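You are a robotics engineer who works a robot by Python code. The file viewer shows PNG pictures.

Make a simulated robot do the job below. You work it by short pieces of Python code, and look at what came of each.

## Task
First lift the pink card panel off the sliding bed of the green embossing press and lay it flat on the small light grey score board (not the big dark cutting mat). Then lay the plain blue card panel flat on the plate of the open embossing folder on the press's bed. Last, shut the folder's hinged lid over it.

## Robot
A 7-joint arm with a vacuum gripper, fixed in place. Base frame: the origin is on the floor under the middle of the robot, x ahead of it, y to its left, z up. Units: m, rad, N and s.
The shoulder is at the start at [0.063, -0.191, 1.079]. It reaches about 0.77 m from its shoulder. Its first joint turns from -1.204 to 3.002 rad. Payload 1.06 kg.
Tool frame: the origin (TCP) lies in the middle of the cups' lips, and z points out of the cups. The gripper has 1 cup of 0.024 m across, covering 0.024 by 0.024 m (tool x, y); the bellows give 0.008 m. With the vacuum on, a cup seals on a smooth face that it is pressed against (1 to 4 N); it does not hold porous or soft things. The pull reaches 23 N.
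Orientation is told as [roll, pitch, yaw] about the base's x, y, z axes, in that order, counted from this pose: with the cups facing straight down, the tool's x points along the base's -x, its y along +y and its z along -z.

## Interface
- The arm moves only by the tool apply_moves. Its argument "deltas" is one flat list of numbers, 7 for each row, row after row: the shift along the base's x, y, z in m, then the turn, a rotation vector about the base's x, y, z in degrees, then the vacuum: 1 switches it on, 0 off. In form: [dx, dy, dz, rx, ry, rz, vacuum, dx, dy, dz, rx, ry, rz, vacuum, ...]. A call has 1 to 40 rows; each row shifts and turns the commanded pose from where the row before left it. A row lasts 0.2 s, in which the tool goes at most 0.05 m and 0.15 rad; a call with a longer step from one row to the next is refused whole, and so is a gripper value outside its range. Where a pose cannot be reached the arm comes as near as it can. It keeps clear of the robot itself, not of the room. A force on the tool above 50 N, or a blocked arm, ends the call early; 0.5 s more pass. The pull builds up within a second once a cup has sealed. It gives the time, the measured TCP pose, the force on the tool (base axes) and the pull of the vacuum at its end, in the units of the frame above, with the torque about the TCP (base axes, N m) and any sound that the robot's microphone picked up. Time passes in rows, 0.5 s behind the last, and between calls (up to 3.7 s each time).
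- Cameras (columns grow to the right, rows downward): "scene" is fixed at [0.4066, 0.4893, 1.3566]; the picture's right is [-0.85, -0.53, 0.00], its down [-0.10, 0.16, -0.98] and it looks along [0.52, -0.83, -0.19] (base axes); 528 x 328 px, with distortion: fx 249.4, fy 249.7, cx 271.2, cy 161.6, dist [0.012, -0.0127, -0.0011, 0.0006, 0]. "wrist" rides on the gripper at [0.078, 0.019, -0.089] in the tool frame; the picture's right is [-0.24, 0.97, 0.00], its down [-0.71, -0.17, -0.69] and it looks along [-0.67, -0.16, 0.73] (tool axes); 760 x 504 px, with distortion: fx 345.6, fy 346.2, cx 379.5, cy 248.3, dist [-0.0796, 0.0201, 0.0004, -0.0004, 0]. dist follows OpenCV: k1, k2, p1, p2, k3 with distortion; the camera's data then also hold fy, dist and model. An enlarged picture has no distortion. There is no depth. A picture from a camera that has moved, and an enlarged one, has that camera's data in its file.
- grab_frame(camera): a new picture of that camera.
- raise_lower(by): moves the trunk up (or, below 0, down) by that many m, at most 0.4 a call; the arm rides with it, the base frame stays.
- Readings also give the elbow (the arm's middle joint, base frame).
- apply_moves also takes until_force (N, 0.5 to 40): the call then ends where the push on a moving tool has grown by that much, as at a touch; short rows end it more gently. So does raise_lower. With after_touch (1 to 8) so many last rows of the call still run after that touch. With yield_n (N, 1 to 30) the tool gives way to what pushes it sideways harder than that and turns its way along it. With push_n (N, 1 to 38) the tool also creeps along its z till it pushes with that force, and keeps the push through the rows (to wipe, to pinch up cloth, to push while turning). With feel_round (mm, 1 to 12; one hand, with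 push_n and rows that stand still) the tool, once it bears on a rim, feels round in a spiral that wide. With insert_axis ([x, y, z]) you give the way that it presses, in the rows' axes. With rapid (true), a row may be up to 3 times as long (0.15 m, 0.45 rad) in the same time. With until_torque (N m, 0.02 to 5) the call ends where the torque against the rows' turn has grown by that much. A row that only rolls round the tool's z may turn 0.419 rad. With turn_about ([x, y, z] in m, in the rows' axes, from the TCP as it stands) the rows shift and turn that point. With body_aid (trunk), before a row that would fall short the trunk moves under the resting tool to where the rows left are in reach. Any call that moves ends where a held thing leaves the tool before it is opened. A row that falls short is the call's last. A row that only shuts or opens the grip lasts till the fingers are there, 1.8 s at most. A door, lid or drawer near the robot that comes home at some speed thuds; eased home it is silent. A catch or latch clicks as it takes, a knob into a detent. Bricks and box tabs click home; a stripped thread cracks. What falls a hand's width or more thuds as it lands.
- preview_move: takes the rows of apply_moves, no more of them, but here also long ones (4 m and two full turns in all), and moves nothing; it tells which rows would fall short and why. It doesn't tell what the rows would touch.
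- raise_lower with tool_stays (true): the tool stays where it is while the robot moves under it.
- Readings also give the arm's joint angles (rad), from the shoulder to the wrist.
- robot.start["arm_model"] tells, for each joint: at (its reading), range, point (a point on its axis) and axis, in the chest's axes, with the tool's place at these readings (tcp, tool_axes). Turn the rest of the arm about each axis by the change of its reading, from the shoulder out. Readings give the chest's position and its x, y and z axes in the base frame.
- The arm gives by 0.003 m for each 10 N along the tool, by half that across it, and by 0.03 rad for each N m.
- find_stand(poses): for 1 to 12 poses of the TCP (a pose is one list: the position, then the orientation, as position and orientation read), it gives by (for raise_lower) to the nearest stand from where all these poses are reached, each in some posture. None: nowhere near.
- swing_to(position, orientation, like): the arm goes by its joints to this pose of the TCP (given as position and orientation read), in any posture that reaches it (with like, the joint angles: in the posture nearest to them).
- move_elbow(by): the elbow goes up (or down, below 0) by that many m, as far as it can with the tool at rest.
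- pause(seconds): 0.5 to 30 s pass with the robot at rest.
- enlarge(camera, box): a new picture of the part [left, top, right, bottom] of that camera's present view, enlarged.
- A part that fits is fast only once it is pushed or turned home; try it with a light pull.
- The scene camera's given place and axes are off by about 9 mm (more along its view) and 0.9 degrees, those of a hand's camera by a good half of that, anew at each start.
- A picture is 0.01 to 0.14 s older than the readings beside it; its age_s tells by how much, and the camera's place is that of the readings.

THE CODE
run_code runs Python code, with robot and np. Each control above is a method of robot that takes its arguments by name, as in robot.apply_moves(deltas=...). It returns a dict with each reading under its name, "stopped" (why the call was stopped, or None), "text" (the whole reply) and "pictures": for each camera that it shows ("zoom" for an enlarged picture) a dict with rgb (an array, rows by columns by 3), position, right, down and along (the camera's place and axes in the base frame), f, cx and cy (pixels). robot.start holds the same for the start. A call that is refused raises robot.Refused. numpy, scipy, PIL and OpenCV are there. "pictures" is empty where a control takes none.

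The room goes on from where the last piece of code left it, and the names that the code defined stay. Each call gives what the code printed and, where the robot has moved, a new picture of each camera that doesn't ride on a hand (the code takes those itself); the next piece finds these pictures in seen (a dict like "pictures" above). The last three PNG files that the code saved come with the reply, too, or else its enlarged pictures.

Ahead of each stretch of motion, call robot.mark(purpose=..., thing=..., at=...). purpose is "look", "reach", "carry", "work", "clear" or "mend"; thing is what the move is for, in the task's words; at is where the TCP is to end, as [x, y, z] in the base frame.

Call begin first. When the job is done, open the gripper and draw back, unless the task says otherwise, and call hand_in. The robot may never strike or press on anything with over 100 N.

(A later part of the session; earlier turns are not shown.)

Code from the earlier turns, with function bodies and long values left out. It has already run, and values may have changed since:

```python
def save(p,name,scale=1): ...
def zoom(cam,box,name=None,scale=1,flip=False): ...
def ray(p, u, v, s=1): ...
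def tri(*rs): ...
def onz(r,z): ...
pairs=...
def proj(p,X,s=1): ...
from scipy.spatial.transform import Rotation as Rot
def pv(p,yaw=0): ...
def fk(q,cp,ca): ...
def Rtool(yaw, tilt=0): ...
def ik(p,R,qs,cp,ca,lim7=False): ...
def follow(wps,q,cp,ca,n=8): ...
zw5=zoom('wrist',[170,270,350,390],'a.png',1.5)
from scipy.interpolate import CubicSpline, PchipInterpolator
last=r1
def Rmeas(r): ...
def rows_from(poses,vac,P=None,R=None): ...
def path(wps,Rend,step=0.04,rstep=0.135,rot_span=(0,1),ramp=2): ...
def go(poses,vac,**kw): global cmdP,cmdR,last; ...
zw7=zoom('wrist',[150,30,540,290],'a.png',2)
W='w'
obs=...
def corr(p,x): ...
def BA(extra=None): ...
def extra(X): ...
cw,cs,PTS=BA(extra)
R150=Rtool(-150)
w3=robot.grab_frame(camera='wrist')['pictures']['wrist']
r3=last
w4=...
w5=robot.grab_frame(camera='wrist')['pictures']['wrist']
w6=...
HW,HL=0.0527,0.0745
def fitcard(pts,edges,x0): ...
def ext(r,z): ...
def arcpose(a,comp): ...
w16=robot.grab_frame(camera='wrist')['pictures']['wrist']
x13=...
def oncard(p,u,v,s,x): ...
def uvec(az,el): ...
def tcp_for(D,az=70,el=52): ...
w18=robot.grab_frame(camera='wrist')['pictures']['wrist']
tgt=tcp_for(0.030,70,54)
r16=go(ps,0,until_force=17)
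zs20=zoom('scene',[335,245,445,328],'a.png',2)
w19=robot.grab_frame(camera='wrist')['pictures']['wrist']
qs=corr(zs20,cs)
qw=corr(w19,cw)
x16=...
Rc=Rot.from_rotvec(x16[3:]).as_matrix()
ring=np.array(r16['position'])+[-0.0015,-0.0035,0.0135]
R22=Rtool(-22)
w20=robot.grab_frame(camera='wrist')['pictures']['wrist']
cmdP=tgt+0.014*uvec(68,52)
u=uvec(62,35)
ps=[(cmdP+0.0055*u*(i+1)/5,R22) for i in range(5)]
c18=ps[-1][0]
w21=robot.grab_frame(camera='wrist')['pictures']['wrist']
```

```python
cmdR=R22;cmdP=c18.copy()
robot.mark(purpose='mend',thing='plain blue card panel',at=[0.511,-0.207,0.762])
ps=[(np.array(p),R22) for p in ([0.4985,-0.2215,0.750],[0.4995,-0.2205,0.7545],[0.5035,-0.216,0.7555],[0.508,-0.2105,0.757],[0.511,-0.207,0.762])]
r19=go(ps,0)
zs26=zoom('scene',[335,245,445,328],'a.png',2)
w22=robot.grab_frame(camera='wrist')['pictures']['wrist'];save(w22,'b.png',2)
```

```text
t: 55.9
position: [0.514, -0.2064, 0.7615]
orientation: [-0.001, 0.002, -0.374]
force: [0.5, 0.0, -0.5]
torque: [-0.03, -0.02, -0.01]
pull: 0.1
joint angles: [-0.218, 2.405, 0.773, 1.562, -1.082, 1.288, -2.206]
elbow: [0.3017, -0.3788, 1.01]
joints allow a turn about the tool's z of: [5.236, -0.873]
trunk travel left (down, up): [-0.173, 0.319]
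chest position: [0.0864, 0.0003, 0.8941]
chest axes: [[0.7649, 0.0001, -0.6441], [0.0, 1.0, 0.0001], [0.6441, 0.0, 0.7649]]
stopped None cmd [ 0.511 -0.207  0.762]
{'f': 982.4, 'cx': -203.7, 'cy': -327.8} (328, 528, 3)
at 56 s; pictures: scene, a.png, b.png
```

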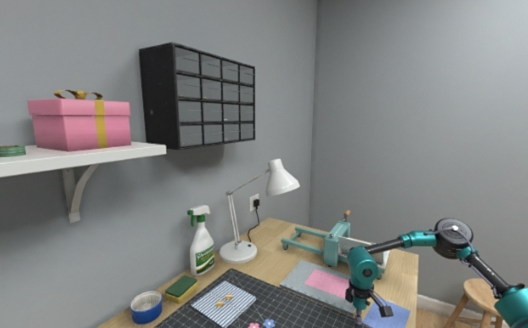

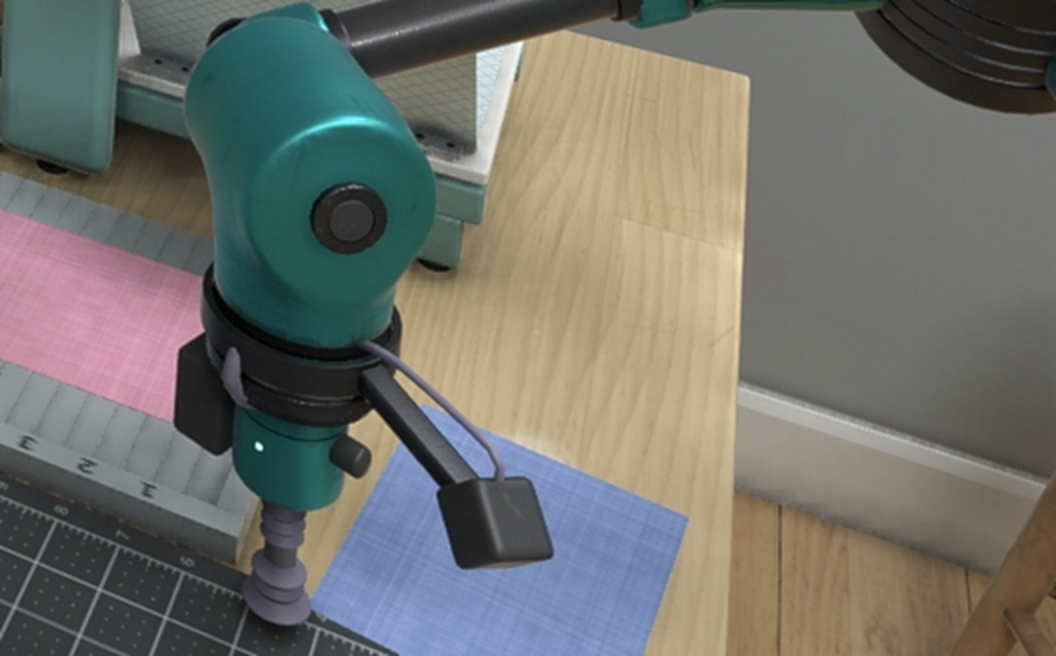

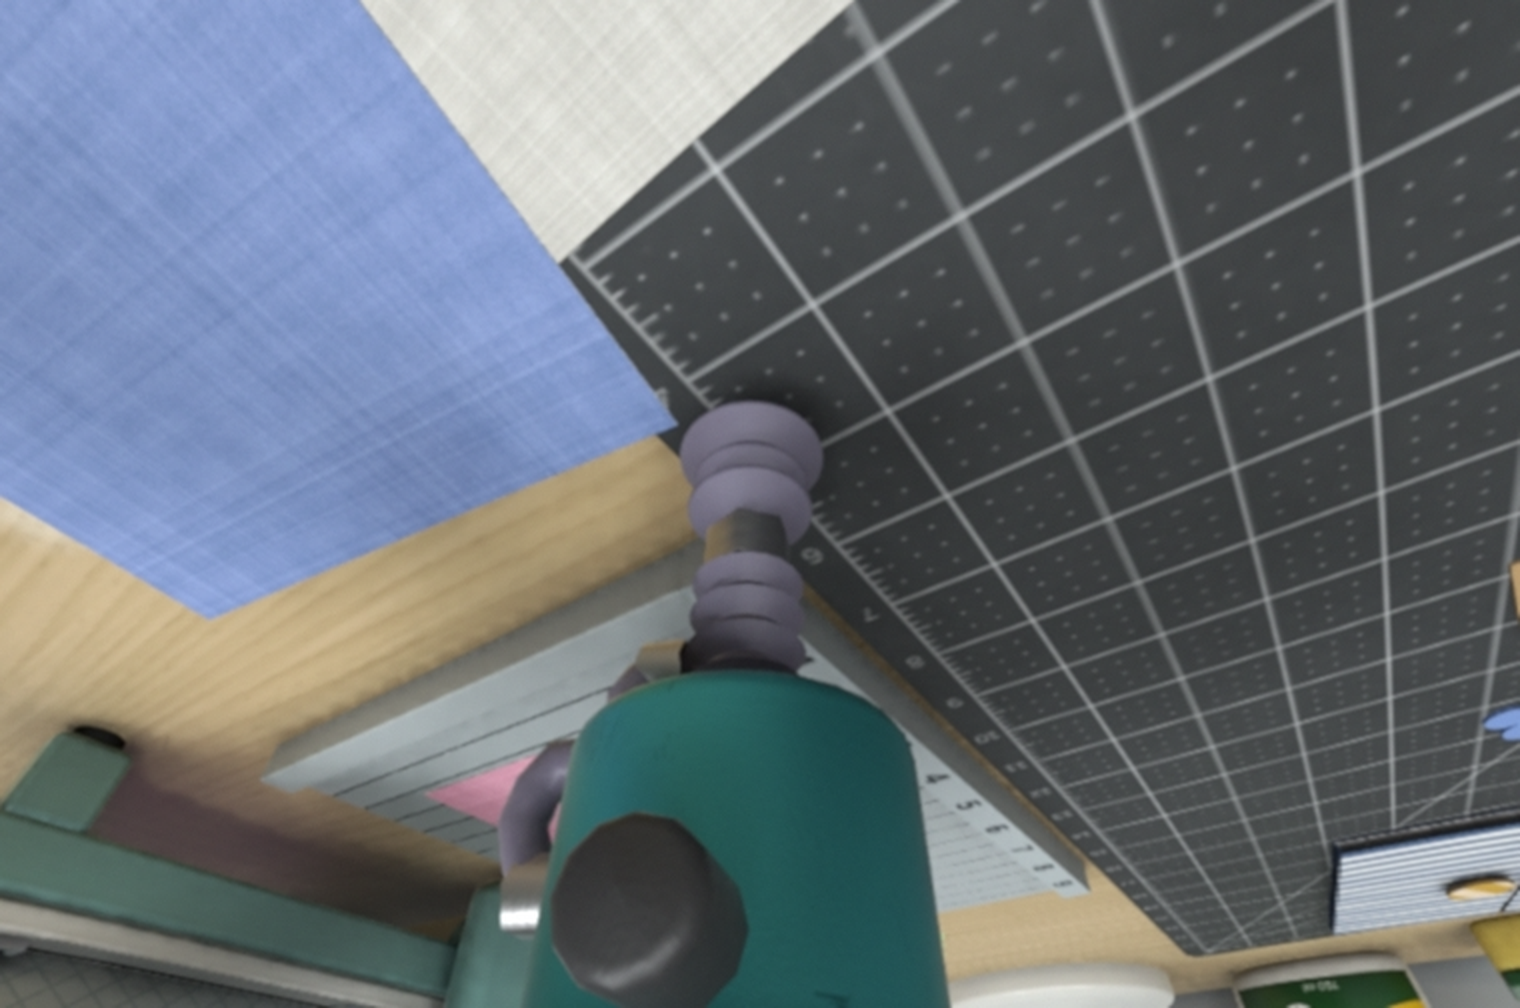

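```python
qs=corr(zs26,cs);qw=corr(w22,cw)
x19=fitcard([('Fm',qs,422,405,2),('Nm',qs,689,519,2),('Fm',qw,211,619,2),('Fp',qw,677,426,2)],[('Np','Fp',qw,359,0,2),('Nm','Fm',qw,0,497,2),('Nm','Np',qs,648,654,2),('Np','Fp',qs,396,654,2)],[0.44,-0.285,0.752,0.02,0,-0.1])
print([onz(ray(qw,211,619,2),0.7505),onz(ray(qw,0,497,2),0.7505),onz(ray(qw,677,426,2),0.754),onz(ray(qw,359,0,2),0.754)])
print([onz(ray(qs,422,405,2),0.7505),onz(ray(qs,689,519,2),0.7505)])
```

```text
res [ 2.   0.8 -0.9  0.6 -0.1  0.1 -0.6 -0.8  1.4 -1.2 -1.2  0.   1.3  1.9
 -1.4 -2.1]
c [ 0.4404 -0.2783  0.7551] rot deg [ 1.9557 -0.5452 -6.977 ]
Nm [ 0.3791 -0.3458  0.7521]
Fm [ 0.4837 -0.3587  0.7529]
Fp [ 0.5017 -0.2108  0.758 ]
Np [ 0.3971 -0.198   0.7572]
[array([ 0.4863, -0.3647,  0.7505]), array([ 0.4339, -0.3607,  0.7505]), array([ 0.5054, -0.2147,  0.754 ]), array([ 0.4304, -0.2053,  0.754 ])]
[array([ 0.4825, -0.3585,  0.7505]), array([ 0.3792, -0.347 ,  0.7505])]
at 56 s; pictures: none, as the robot has not moved
```

```python
R67=Rtool(-67.5)
G=np.array([0.4355,-0.299,0.753])
robot.mark(purpose='reach',thing='plain blue card panel',at=[float(v) for v in G])
ps=path([[0.509,-0.209,0.776],[0.475,-0.25,0.792],[0.441,-0.292,0.783],G+[0,0,0.012]],R67,step=0.035,rstep=0.145,ramp=1)
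pr=robot.preview_move(deltas=rows_from(ps,0));print(len(ps),pr['text'])
if 'every row' in pr['text']:
    go(ps,0)
    w23=robot.grab_frame(camera='wrist')['pictures']['wrist']
    ps=[(cmdP+[0,0,-d],R67) for d in np.cumsum([0.004,0.003]+[0.002]*7+[0.0015,0.001])]
    r20=go(ps,0,until_force=2.5,after_touch=2)
    w24=robot.grab_frame(camera='wrist')['pictures']['wrist'];save(w24,'b.png',2)
    zs27=zoom('scene',[345,265,435,328],'a.png',2)
```

```text
7 every row is in reach
t: 57.8
position: [0.4383, -0.297, 0.7643]
orientation: [0.002, -0.003, -1.166]
force: [-0.6, 0.5, -0.3]
torque: [0.03, 0.0, 0.01]
pull: 0.1
joint angles: [0.086, 2.044, 0.56, 1.819, -1.225, 1.377, -1.496]
elbow: [0.2062, -0.4535, 0.9915]
joints allow a turn about the tool's z of: [4.887, -1.571]
trunk travel left (down, up): [-0.173, 0.319]
chest position: [0.0864, 0.0003, 0.8939]
chest axes: [[0.7648, -0.0001, -0.6443], [0.0, 1.0, -0.0001], [0.6443, 0.0, 0.7648]]
stopped None cmd [ 0.4355 -0.299   0.765 ]
t: 60.6
position: [0.4368, -0.2986, 0.7474]
orientation: [0.002, -0.003, -1.164]
force: [-0.8, 0.7, 3.7]
torque: [-0.02, 0.0, 0.0]
pull: 0.0
joint angles: [0.058, 2.039, 0.545, 1.831, -1.248, 1.337, -1.491]
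elbow: [0.2117, -0.4541, 0.986]
joints allow a turn about the tool's z of: [4.887, -1.571]
a touch in row 9; it went on from row 10
trunk travel left (down, up): [-0.173, 0.32]
chest position: [0.0863, 0.0004, 0.8939]
chest axes: [[0.7649, -0.0001, -0.6442], [0.0, 1.0, -0.0001], [0.6442, 0.0001, 0.7649]]
stopped None cmd [ 0.4368 -0.2986  0.7474]
{'f': 1292.3, 'cx': -350.9, 'cy': -534.4} (328, 528, 3)
at 61 s; pictures: scene, b.png, a.png
```

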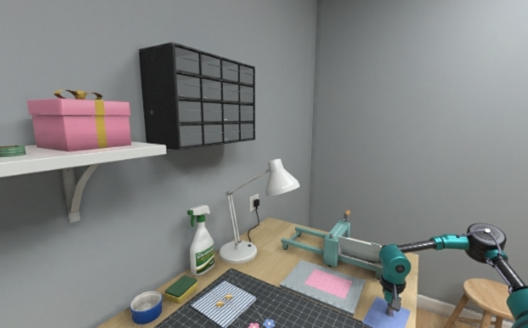

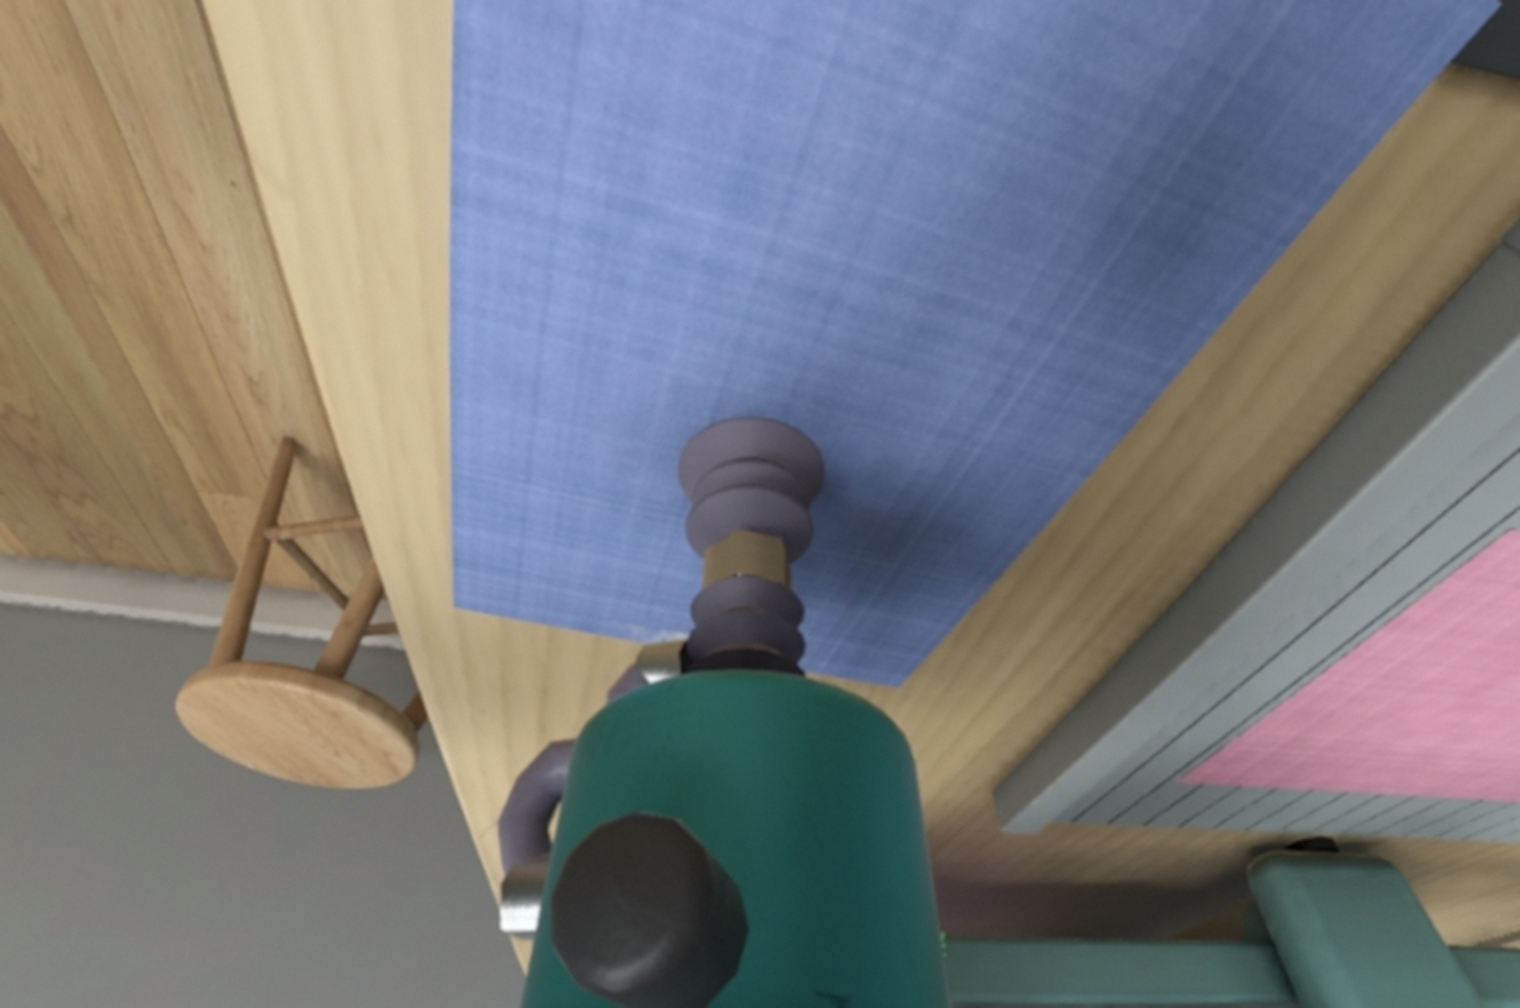

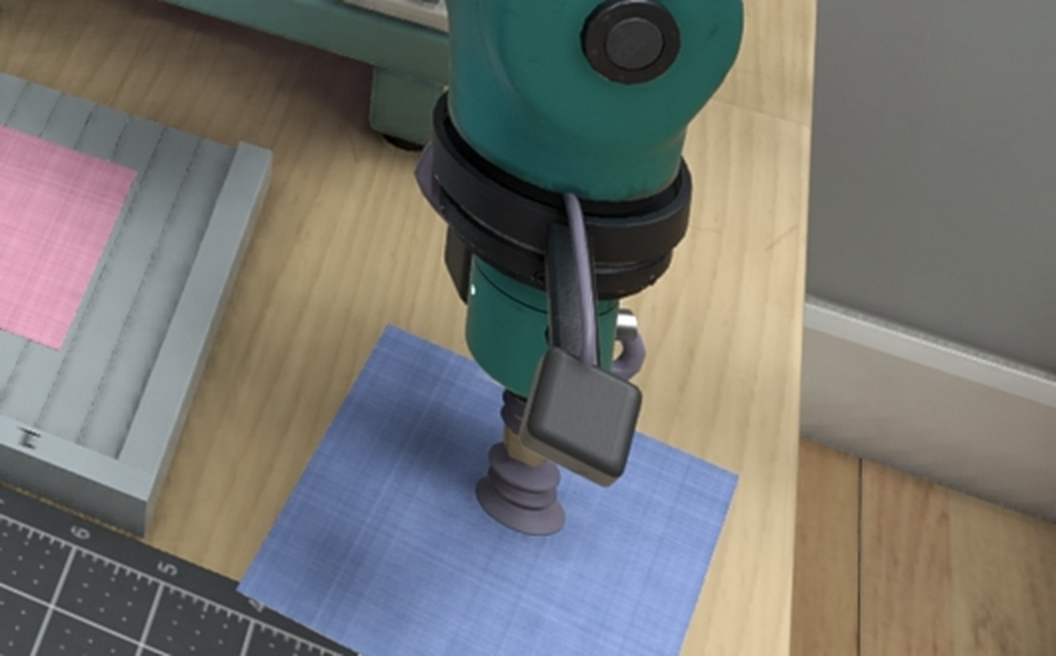

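```python
r21=go([(cmdP.copy(),cmdR)]*2,1)
w25=robot.grab_frame(camera='wrist')['pictures']['wrist'];save(w25,'b.png',2)
```

```text
t: 61.6
position: [0.4368, -0.2986, 0.7473]
orientation: [0.002, -0.003, -1.164]
force: [-0.3, 0.3, 2.9]
mean force: [0.38, 0.14, 3.16]
torque: [0.01, 0.0, -0.01]
pull: 13.9
joint angles: [0.058, 2.039, 0.545, 1.831, -1.248, 1.335, -1.489]
elbow: [0.2117, -0.4541, 0.986]
joints allow a turn about the tool's z of: [4.887, -1.571]
trunk travel left (down, up): [-0.173, 0.32]
chest position: [0.0863, 0.0004, 0.8939]
chest axes: [[0.7649, -0.0001, -0.6442], [0.0, 1.0, -0.0001], [0.6442, 0.0001, 0.7649]]
stopped None cmd [ 0.4368 -0.2986  0.7474]
at 62 s; pictures: scene, b.png
```

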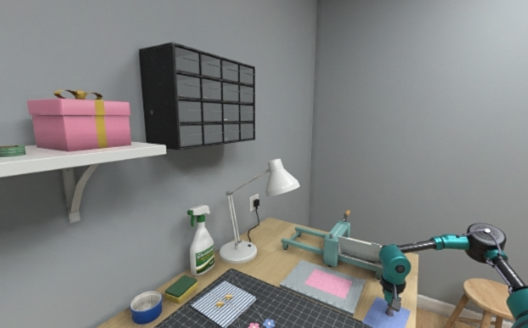

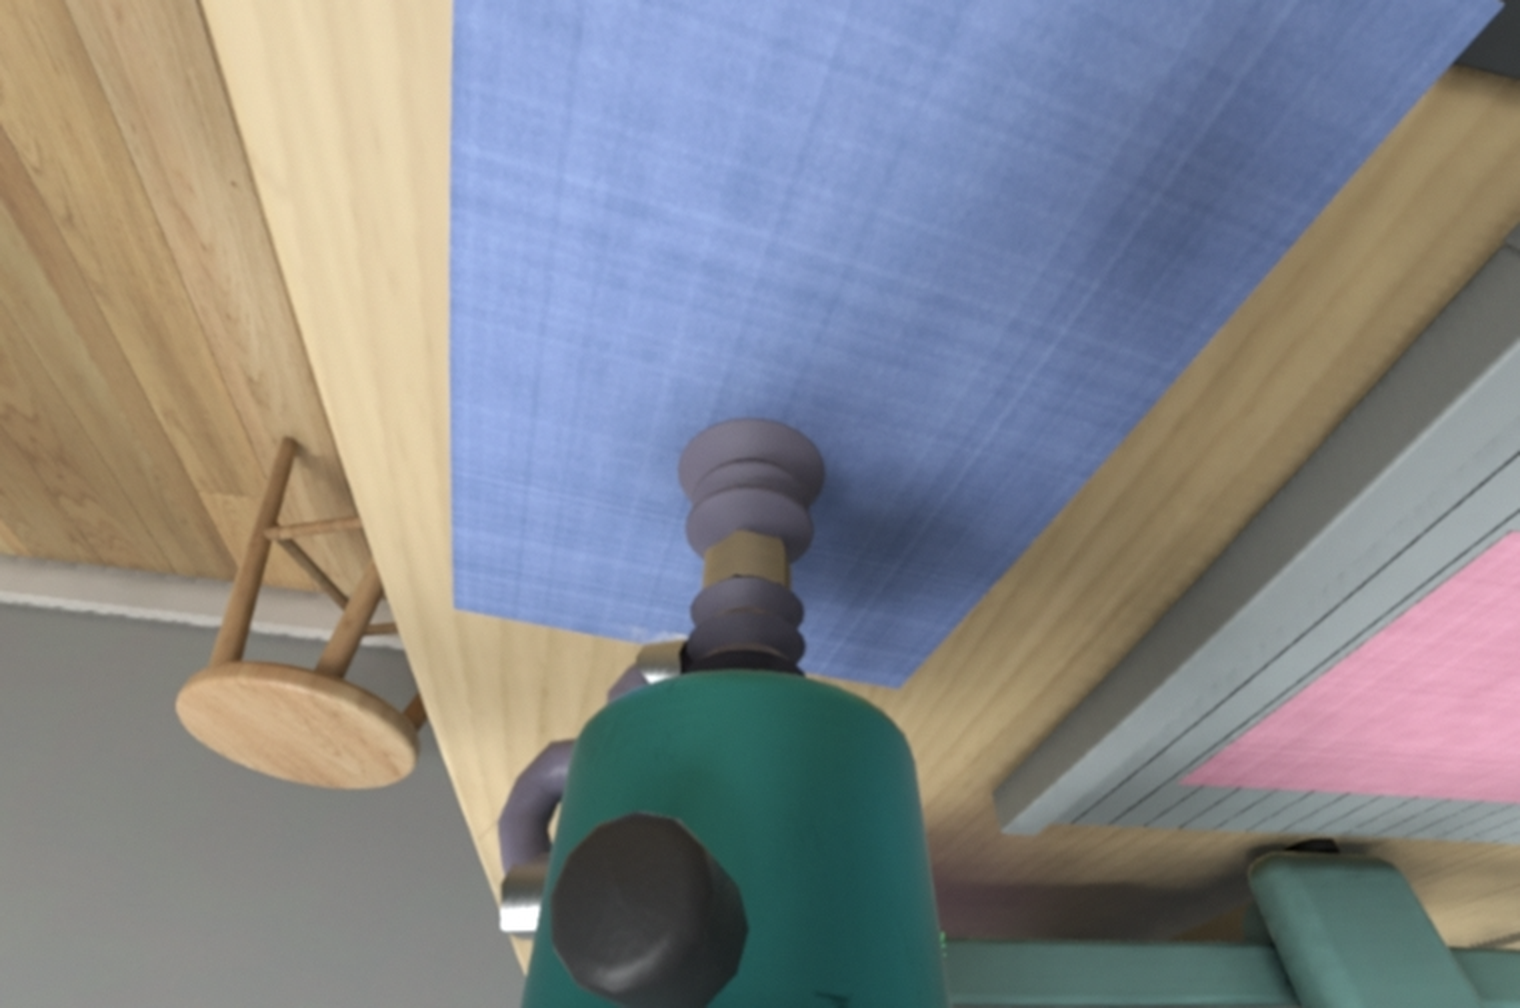

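```python
robot.mark(purpose='carry',thing='plain blue card panel',at=[0.546,-0.541,0.81])
cmdR=R67
ps=path([[0.437,-0.2986,0.768],[0.445,-0.297,0.85],[0.462,-0.31,0.932],[0.49,-0.38,0.955],[0.52,-0.465,0.95],[0.529,-0.513,0.915],[0.538,-0.534,0.868],[0.545,-0.541,0.83]],R150,step=0.034,rot_span=(0.05,0.8),ramp=3)
pr=robot.preview_move(deltas=rows_from(ps,1));print(len(ps),pr['text'])
if 'every row' in pr['text']:
    r22=go(ps,1)
    w26=robot.grab_frame(camera='wrist')['pictures']['wrist'];save(w26,'b.png',2)
    zs28=zoom('scene',[300,180,430,290],'a.png',2)
```

```text
21 every row is in reach
t: 66.2
position: [0.5451, -0.5416, 0.8293]
orientation: [0.0, -0.002, -2.607]
force: [0.1, -0.4, 0.3]
torque: [-0.02, 0.03, 0.01]
pull: 14.1
joint angles: [-0.384, 2.334, 0.401, 0.29, -0.724, 1.686, -1.204]
elbow: [0.3021, -0.403, 0.9574]
joints allow a turn about the tool's z of: [4.189, -1.745]
trunk travel left (down, up): [-0.173, 0.32]
chest position: [0.0864, 0.0003, 0.8939]
chest axes: [[0.7648, 0.0, -0.6442], [0.0, 1.0, -0.0001], [0.6442, 0.0, 0.7648]]
stopped None cmd [ 0.545 -0.541  0.83 ]
{'f': 745.9, 'cx': -16.0, 'cy': -55.1} (328, 528, 3)
at 66 s; pictures: scene, b.png, a.png
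```

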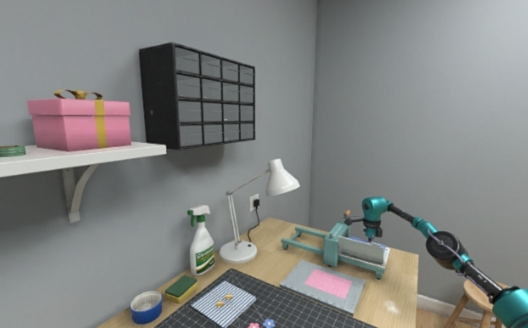

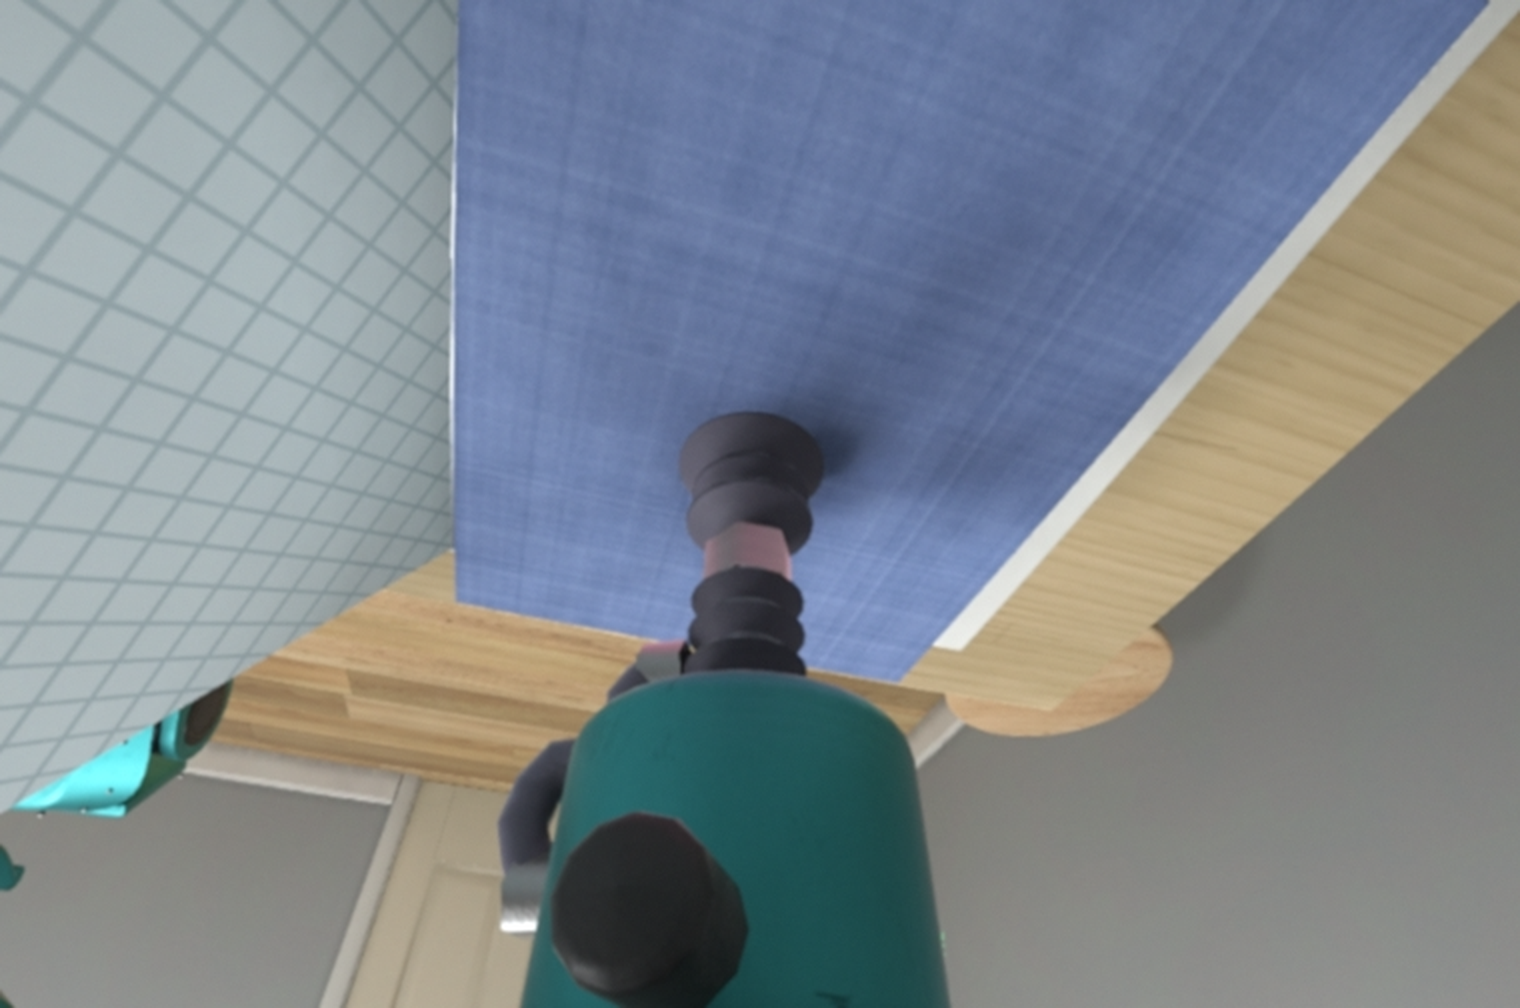

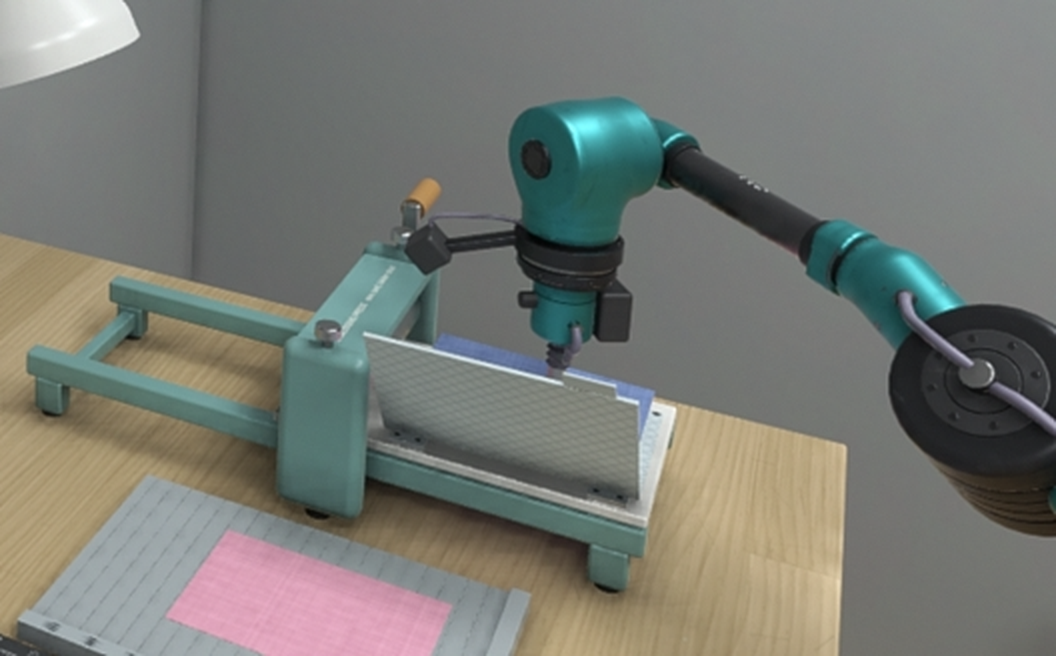

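```python
qb=corr(w26,cw);zb=r22['position'][2]+0.0025
B=np.array([onz(ray(qb,u,v,2),zb) for u,v in [(456,601),(902,681),(458,0),(1491,0)]])
qp=corr(w3,cw);zpk=r3['position'][2]+0.0003
Pk=np.array([onz(ray(qp,u,v,1.5),zpk) for u,v in [(350,448),(683,507),(352,0),(1078,0)]])
Sc=np.array([onz(ray(qp,u,v,1.5),zpk) for u,v in [(335,453),(690,514),(324,217),(831,345)]])
print(B,Pk,Sc,sep='\n')
def frame(A):
    d=(A[2]-A[0])/np.linalg.norm(A[2]-A[0])+(A[3]-A[1])/np.linalg.norm(A[3]-A[1])
    return (A[0]+A[1])/2,np.arctan2(d[1],d[0])
(mb,ab),(mp,ap),(ms,as_)=frame(B),frame(Pk),frame(Sc)
print(mb,np.degrees(ab),mp,np.degrees(ap),ms,np.degrees(as_))
da=ap-ab
T22=np.array(r22['position'])
Tt=mp+Rot.from_euler('z',da).apply(T22-mb);print('target',Tt,np.degrees(da))
assert np.linalg.norm((Tt-T22)[:2])<0.006 and abs(da)<0.04
Rt=Rtool(-150+np.degrees(da))
xy=cmdP[:2]+(Tt-T22)[:2]
ps=[(np.r_[(cmdP[:2]+xy)/2,0.825],Rt)]+[(np.r_[xy,z],Rt) for z in (0.82,0.816,0.813,0.811,0.809,0.807,0.805,0.803,0.801,0.799)]
r23=go(ps,1,until_force=2.5)
w27=robot.grab_frame(camera='wrist')['pictures']['wrist'];save(w27,'b.png',2)
```

```text
[[ 0.4858 -0.4907  0.8318]
 [ 0.4888 -0.5983  0.8318]
 [ 0.6017 -0.4888  0.8318]
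 [ 0.6391 -0.6012  0.8318]]
[[ 0.486  -0.493   0.81  ]
 [ 0.4884 -0.601   0.81  ]
 [ 0.6022 -0.4921  0.81  ]
 [ 0.6361 -0.5998  0.81  ]]
[[ 0.4818 -0.4884  0.81  ]
 [ 0.4852 -0.6052  0.81  ]
 [ 0.5624 -0.4875  0.81  ]
 [ 0.564  -0.6048  0.81  ]]
[ 0.4873 -0.5445  0.8318] -0.09032901242602105 [ 0.4872 -0.547   0.81  ] 0.44331334114086557 [ 0.4835 -0.5468  0.81  ] 0.4669149011312808
target [ 0.545  -0.5435  0.8075] 0.5336423535668866
t: 68.4
position: [0.5451, -0.5421, 0.8088]
orientation: [-0.001, -0.004, -2.598]
force: [-0.1, -0.2, 1.3]
torque: [-0.04, 0.08, 0.04]
pull: 14.2
joint angles: [-0.387, 2.306, 0.403, 0.361, -0.731, 1.625, -1.19]
elbow: [0.2988, -0.4091, 0.9538]
joints allow a turn about the tool's z of: [4.189, -1.745]
trunk travel left (down, up): [-0.173, 0.32]
chest position: [0.0865, 0.0003, 0.8939]
chest axes: [[0.7647, 0.0, -0.6443], [0.0, 1.0, 0.0], [0.6443, 0.0, 0.7647]]
stopped in row 8: the force on the tool changed by as much as was asked; the commanded pose now lies on the row's line, as far along as the tool got
stopped stopped in row 8: the force on the tool changed by as much as was asked; the commanded pose now lies on the row's line, as far along as the tool got cmd [ 0.5451 -0.5421  0.8088]
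at 68 s; pictures: scene, b.png
```

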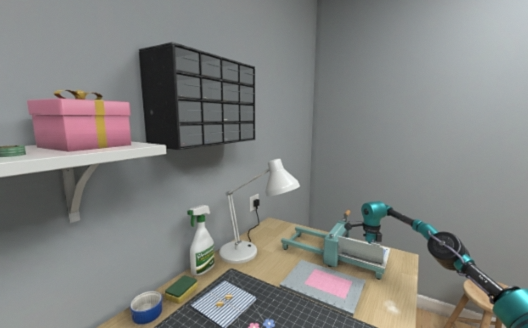

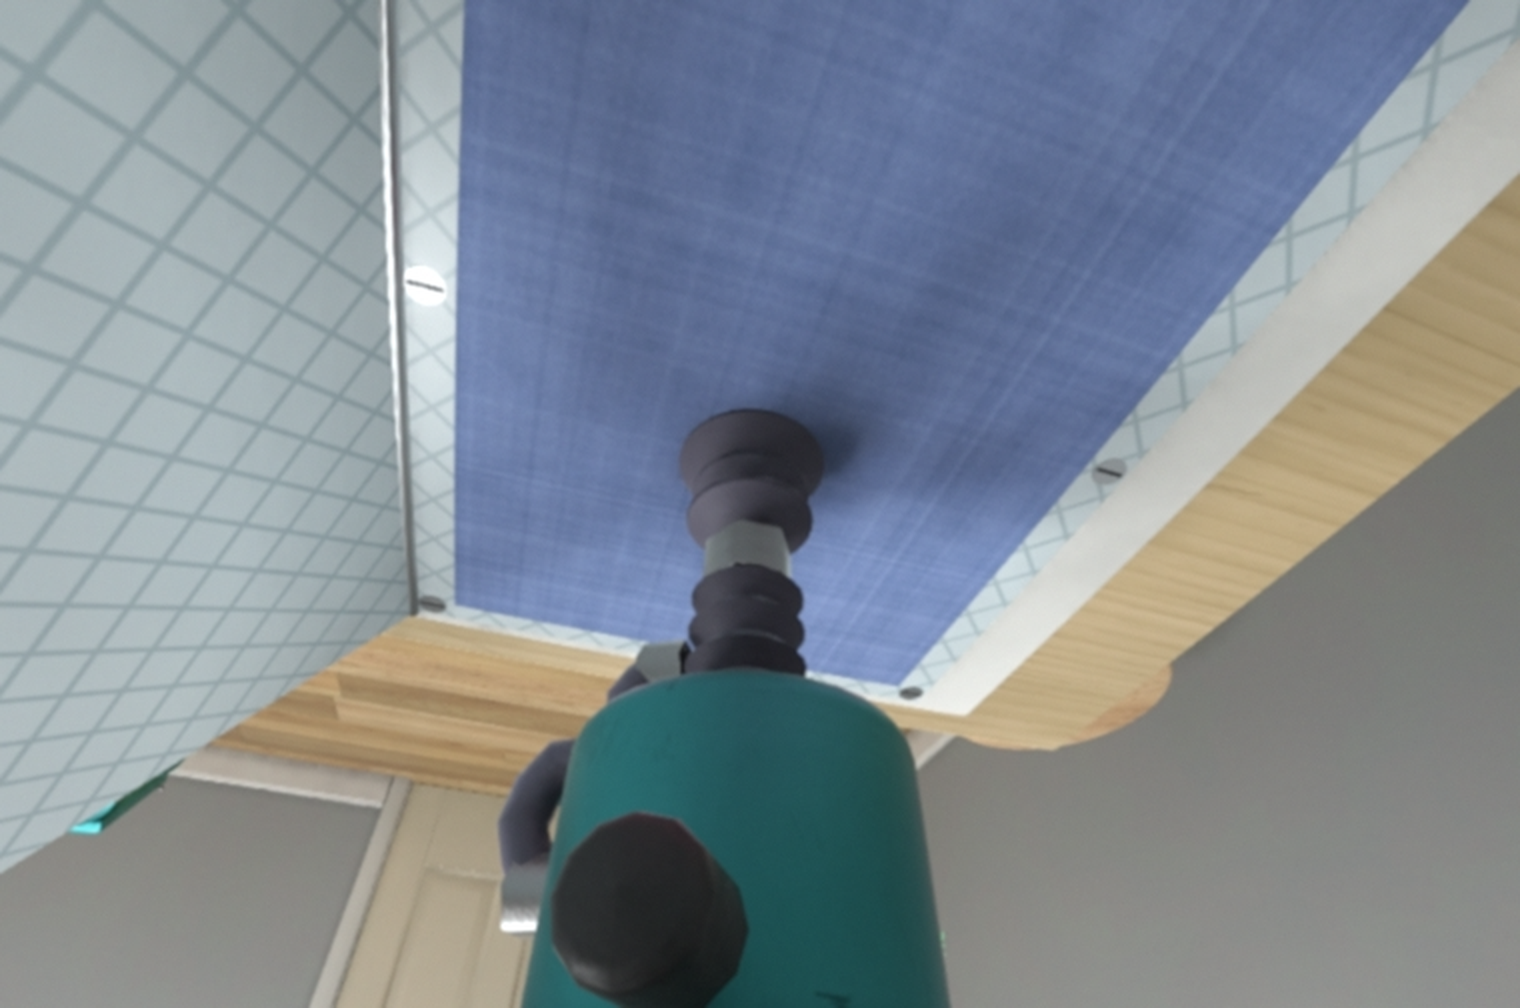

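```python
obs['sNp']+=[(W,w3,335,453,1.5),(W,w27,432,603,2)]
obs['sNm']+=[(W,w3,690,514,1.5),(W,w27,910,693,2)]
obs['sMp']+=[(W,w3,324,217,1.5),(W,w27,425,286,2)]
obs['sMm']+=[(W,w3,831,345,1.5),(W,w27,1108,471,2)]
obs['bedNm']+=[(W,w3,733,531,1.5),(W,w27,968,715,2),(W,w26,961,650,2)]
obs['bNm']+=[(W,w6,575,454,2)];obs['bFm']+=[(W,w6,950,536,2)]
obs['scNp']+=[(W,w4,213,447,1.5),(W,w5,183,497,1.5),(W,w16,1113,133,2),(W,w18,1038,362,2)]
obs['scNm']+=[(W,w4,716,530,1.5),(W,w6,1196,597,2),(W,w25,1003,832,2),(W,w22,263,779,2)]
def extra2(X): return extra(X)+[(X['sMp'][2]-0.8103)/0.0005]
cw2,cs2,PT2=BA(extra2)
for k in ('sNp','sNm','sMp','sMm','bedNp','bedNm','scNp','scNm','bFm'): print(k,PT2[k])
for z in (0.81,0.812):
    print(z,[onz(ray(corr(p,cw2),u,v,s),z) for p,u,v,s in [(w27,387,0,2),(w27,395,300,2),(w27,414,612,2),(zw7,480,0,2),(zw7,445,706,2)]])
for k in ('lid top near','tab near','tab far','lid hinge near'):
    a,b=pairs[k];print(k,*tri(ray(corr(a[0],cw2),*a[1:]),ray(corr(b[0],cs2),*b[1:])))
def onx(r,x):
    o,d=r;return o+d*(x-o[0])/d[0]
xe=PT2['sNp'][0]-0.004
print([onx(ray(corr(zw5,cw2),u,v,1.5),xe) for u,v in [(634,274),(646,272),(786,560),(795,550),(164,340),(166,335)]])
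print([onx(ray(corr(w27,cw2),u,v,2),xe) for u,v in [(410,615),(0,873)]])
zw15=zoom('wrist',[130,100,310,330],'a.png',1.5)
```

```text
rms 1.354211613093326 max 3.875707345000205 cw [ 0.0033  0.0035 -0.0011 -0.0084 -0.0094 -0.0111] cs [ 0.0036  0.0003 -0.001   0.0127  0.0115 -0.008 ]
sNp [ 0.4859 -0.4881  0.8103]
sNm [ 0.4866 -0.6025  0.8103]
sMp [ 0.5641 -0.4879  0.8104]
sMm [ 0.5642 -0.6023  0.8103]
bedNp [ 0.4755 -0.4643  0.8072]
bedNm [ 0.4764 -0.6248  0.8075]
scNp [ 0.5328 -0.2257  0.7625]
scNm [ 0.5345 -0.4186  0.7619]
bFm [ 0.4607 -0.4234  0.7494]
0.81 [array([ 0.5976, -0.4831,  0.81  ]), array([ 0.5589, -0.483 ,  0.81  ]), array([ 0.4795, -0.4833,  0.81  ]), array([ 0.5776, -0.4834,  0.81  ]), array([ 0.4818, -0.4839,  0.81  ])]
0.812 [array([ 0.5981, -0.484 ,  0.812 ]), array([ 0.5603, -0.4839,  0.812 ]), array([ 0.4826, -0.4841,  0.812 ]), array([ 0.5781, -0.4839,  0.812 ]), array([ 0.4835, -0.4844,  0.812 ])]
lid top near [ 0.4828 -0.4123  0.9098] [0.0006, 0.0006]
tab near [ 0.494  -0.4067  0.9192] [0.0011, 0.0011]
tab far [ 0.5241 -0.404   0.9213] [0.001, 0.001]
lid hinge near [ 0.4835 -0.4834  0.8097] [0.0007, 0.0007]
[array([ 0.4819, -0.4852,  0.8081]), array([ 0.4819, -0.4823,  0.808 ]), array([ 0.4819, -0.4323,  0.8833]), array([ 0.4819, -0.4308,  0.8813]), array([ 0.4819, -0.6059,  0.8083]), array([ 0.4819, -0.606 ,  0.8069])]
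[array([ 0.4819, -0.4834,  0.8125]), array([ 0.4819, -0.4429,  0.8711])]
{'f': 724.1, 'cx': 727.8, 'cy': 326.5} (505, 760, 3)
at 68 s; pictures: a.png
```

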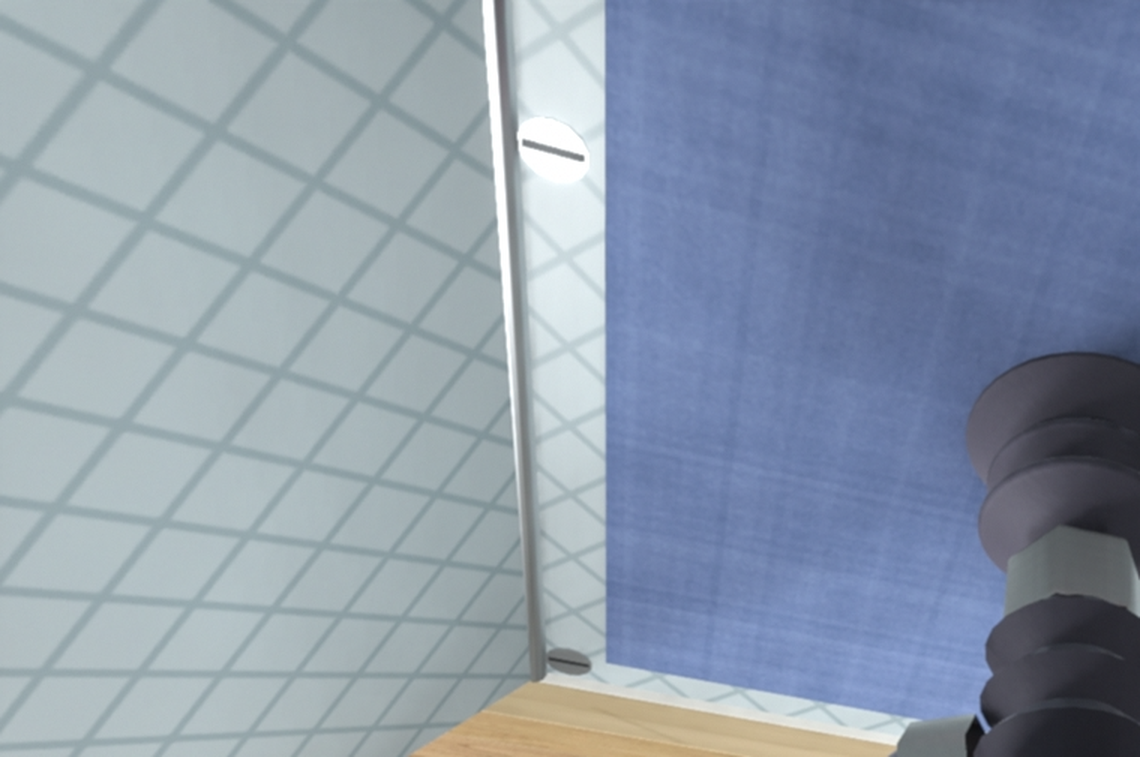

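```python
HY,HZ,HT=-0.4837,0.8112,0.002
YAW=-150
def lidpose(th,r,x,off=HT):
    a=np.radians(th)
    return (np.array([x,HY-r*np.cos(a)+off*np.sin(a),HZ+r*np.sin(a)+off*np.cos(a)]),Rtool(YAW,-th))
def keypath(keys,ns):
    K=np.array(keys,float);t=np.r_[0,np.cumsum(ns)];f=PchipInterpolator(t,K)
    return [(v[:3],Rtool(YAW,v[3])) for v in f(np.arange(1,t[-1]+1))]
def approach(thf,r,x):
    pf=lidpose(thf,r,x)[0]
    keys=[list(cmdP)+[0],[0.5445,-0.5415,0.82,0],[0.54,-0.53,0.87,-9],[0.537,-0.48,0.93,-27],[0.536,-0.42,0.95,-45],[0.535,-0.379,0.925,-61],[x+0.002,-0.39,pf[2]-0.004,-76],[x,-0.414,pf[2]-0.011,-85],[x,-0.44,pf[2]-0.005,-94],list(pf)+[-thf]]
    return keypath(keys,[1,2,3,3,2,2,2,4,5])
for thf,r,x in [(104,0.08,0.532),(100,0.08,0.532),(97,0.08,0.532)]:
    ps=approach(thf,r,x)
    d=np.array(rows_from(ps,0)).reshape(-1,7);print(len(ps),np.linalg.norm(d[:,:3],axis=1).max(),np.linalg.norm(d[:,3:6],axis=1).max())
    ps2=ps+[lidpose(t,r,x) for t in np.linspace(thf,0,15)[1:]]
    print(thf,robot.preview_move(deltas=rows_from(ps2,0))['text'])
    q=np.array(last['joint angles']);cp=np.array(last['chest position']);ca=last['chest axes']
    for i,(p,R) in enumerate(ps2):
        q,e1,e2=ik(p,R,q,cp,ca)
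        if thf==100 and i%3==2:
            J=fk(q,cp,ca)[2];print(i,np.round(q,2),round(e1,4),'elbow',J[3],'wrist',J[5])
```

```text
24 0.02832944259240126 8.204714640198507
104 every row is in reach
24 0.02832944259240126 8.204714640198507
100 every row is in reach
2 [-0.13  2.35  0.33  0.56 -0.91  1.6  -1.05] 0.0 elbow [ 0.281  -0.4001  1.0075] wrist [ 0.54   -0.5013  1.0508]
5 [ 0.12  2.49  0.24  0.9  -1.13  1.55 -0.77] 0.0 elbow [ 0.2587 -0.3677  1.0707] wrist [ 0.537  -0.3969  1.0931]
8 [ 0.15  2.58  0.43  1.15 -1.47  1.67 -0.48] 0.0 elbow [ 0.2609 -0.3427  1.0896] wrist [ 0.5359 -0.2905  1.0794]
11 [-0.06  2.58  0.68  1.42 -1.94  1.92 -0.15] 0.0 elbow [ 0.3001 -0.3377  1.0571] wrist [ 0.5345 -0.2117  0.9684]
14 [-0.15  2.58  0.59  1.5  -2.17  1.98 -0.05] 0.0 elbow [ 0.3149 -0.3394  1.0371] wrist [ 0.532  -0.2317  0.8945]
17 [-0.16  2.58  0.53  1.5  -2.27  1.99 -0.04] 0.0 elbow [ 0.3167 -0.3406  1.0335] wrist [ 0.532  -0.2513  0.8757]
20 [-0.16  2.57  0.47  1.49 -2.33  1.98 -0.04] 0.0 elbow [ 0.3168 -0.3424  1.0316] wrist [ 0.532  -0.27    0.8647]
23 [-0.16  2.56  0.43  1.48 -2.38  1.96 -0.04] 0.0 elbow [ 0.316  -0.3456  1.0295] wrist [ 0.532  -0.2876  0.8578]
26 [-0.06  2.41  0.54  1.41 -2.22  1.78 -0.22] 0.0 elbow [ 0.2802 -0.3823  1.0341] wrist [ 0.532  -0.3182  0.9262]
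29 [-0.03  2.27  0.64  1.24 -2.02  1.65 -0.44] 0.0 elbow [ 0.2571 -0.411   1.02  ] wrist [ 0.5319 -0.3716  0.9787]
32 [-0.1   2.18  0.76  0.98 -1.77  1.59 -0.7 ] 0.0 elbow [ 0.2523 -0.4268  0.9977] wrist [ 0.5319 -0.4406  1.0081]
35 [-0.29  2.17  0.9   0.62 -1.47  1.62 -0.98] 0.0 elbow [ 0.269  -0.4275  0.9703] wrist [ 0.5319 -0.5155  1.0102]
24 0.02832944259240126 8.204714640198507
97 every row is in reach
at 68 s; pictures: scene
```

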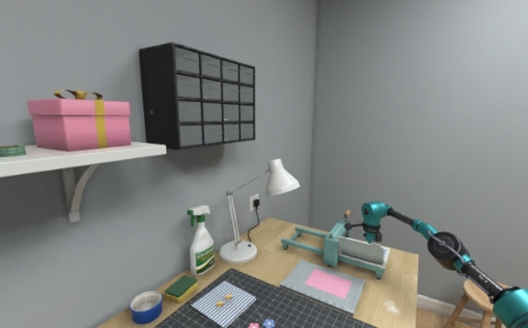

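```python
THF,RR,XX=103,0.08,0.532
full=approach(THF,RR,XX)
robot.mark(purpose='clear',thing='plain blue card panel',at=[float(v) for v in full[2][0]])
r=go([(cmdP.copy(),cmdR)],0)
if r['pull']<1.5:
    r24=go(full[:3],0)
    w28=robot.grab_frame(camera='wrist')['pictures']['wrist'];save(w28,'b.png',2)
    zs29=zoom('scene',[300,180,430,290],'a.png',2)
```

```text
t: 69.1
position: [0.5451, -0.5419, 0.8093]
orientation: [-0.001, -0.006, -2.598]
force: [0.2, -0.7, 1.4]
mean force: [0.71, -0.43, 1.05]
torque: [0.01, 0.01, -0.04]
pull: 0.1
joint angles: [-0.389, 2.307, 0.403, 0.36, -0.73, 1.627, -1.192]
elbow: [0.2987, -0.41, 0.9552]
joints allow a turn about the tool's z of: [4.189, -1.745]
trunk travel left (down, up): [-0.173, 0.32]
chest position: [0.0864, 0.0004, 0.8939]
chest axes: [[0.7648, -0.0001, -0.6442], [0.0, 1.0, -0.0001], [0.6442, 0.0001, 0.7648]]
stopped None cmd [ 0.5451 -0.5421  0.8088]
t: 70.2
position: [0.5399, -0.5306, 0.8684]
orientation: [0.132, -0.08, -2.613]
force: [0.4, -0.5, -0.2]
torque: [0.04, 0.03, -0.01]
pull: 0.1
joint angles: [-0.131, 2.347, 0.316, 0.557, -0.895, 1.604, -1.058]
elbow: [0.2813, -0.4011, 1.0086]
joints allow a turn about the tool's z of: [4.189, -1.92]
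trunk travel left (down, up): [-0.173, 0.32]
chest position: [0.0866, 0.0002, 0.8939]
chest axes: [[0.7646, 0.0, -0.6445], [0.0, 1.0, 0.0001], [0.6445, -0.0001, 0.7646]]
stopped None cmd [ 0.54 -0.53  0.87]
{'f': 745.9, 'cx': -16.0, 'cy': -55.1} (328, 528, 3)
at 70 s; pictures: scene, b.png, a.png
```

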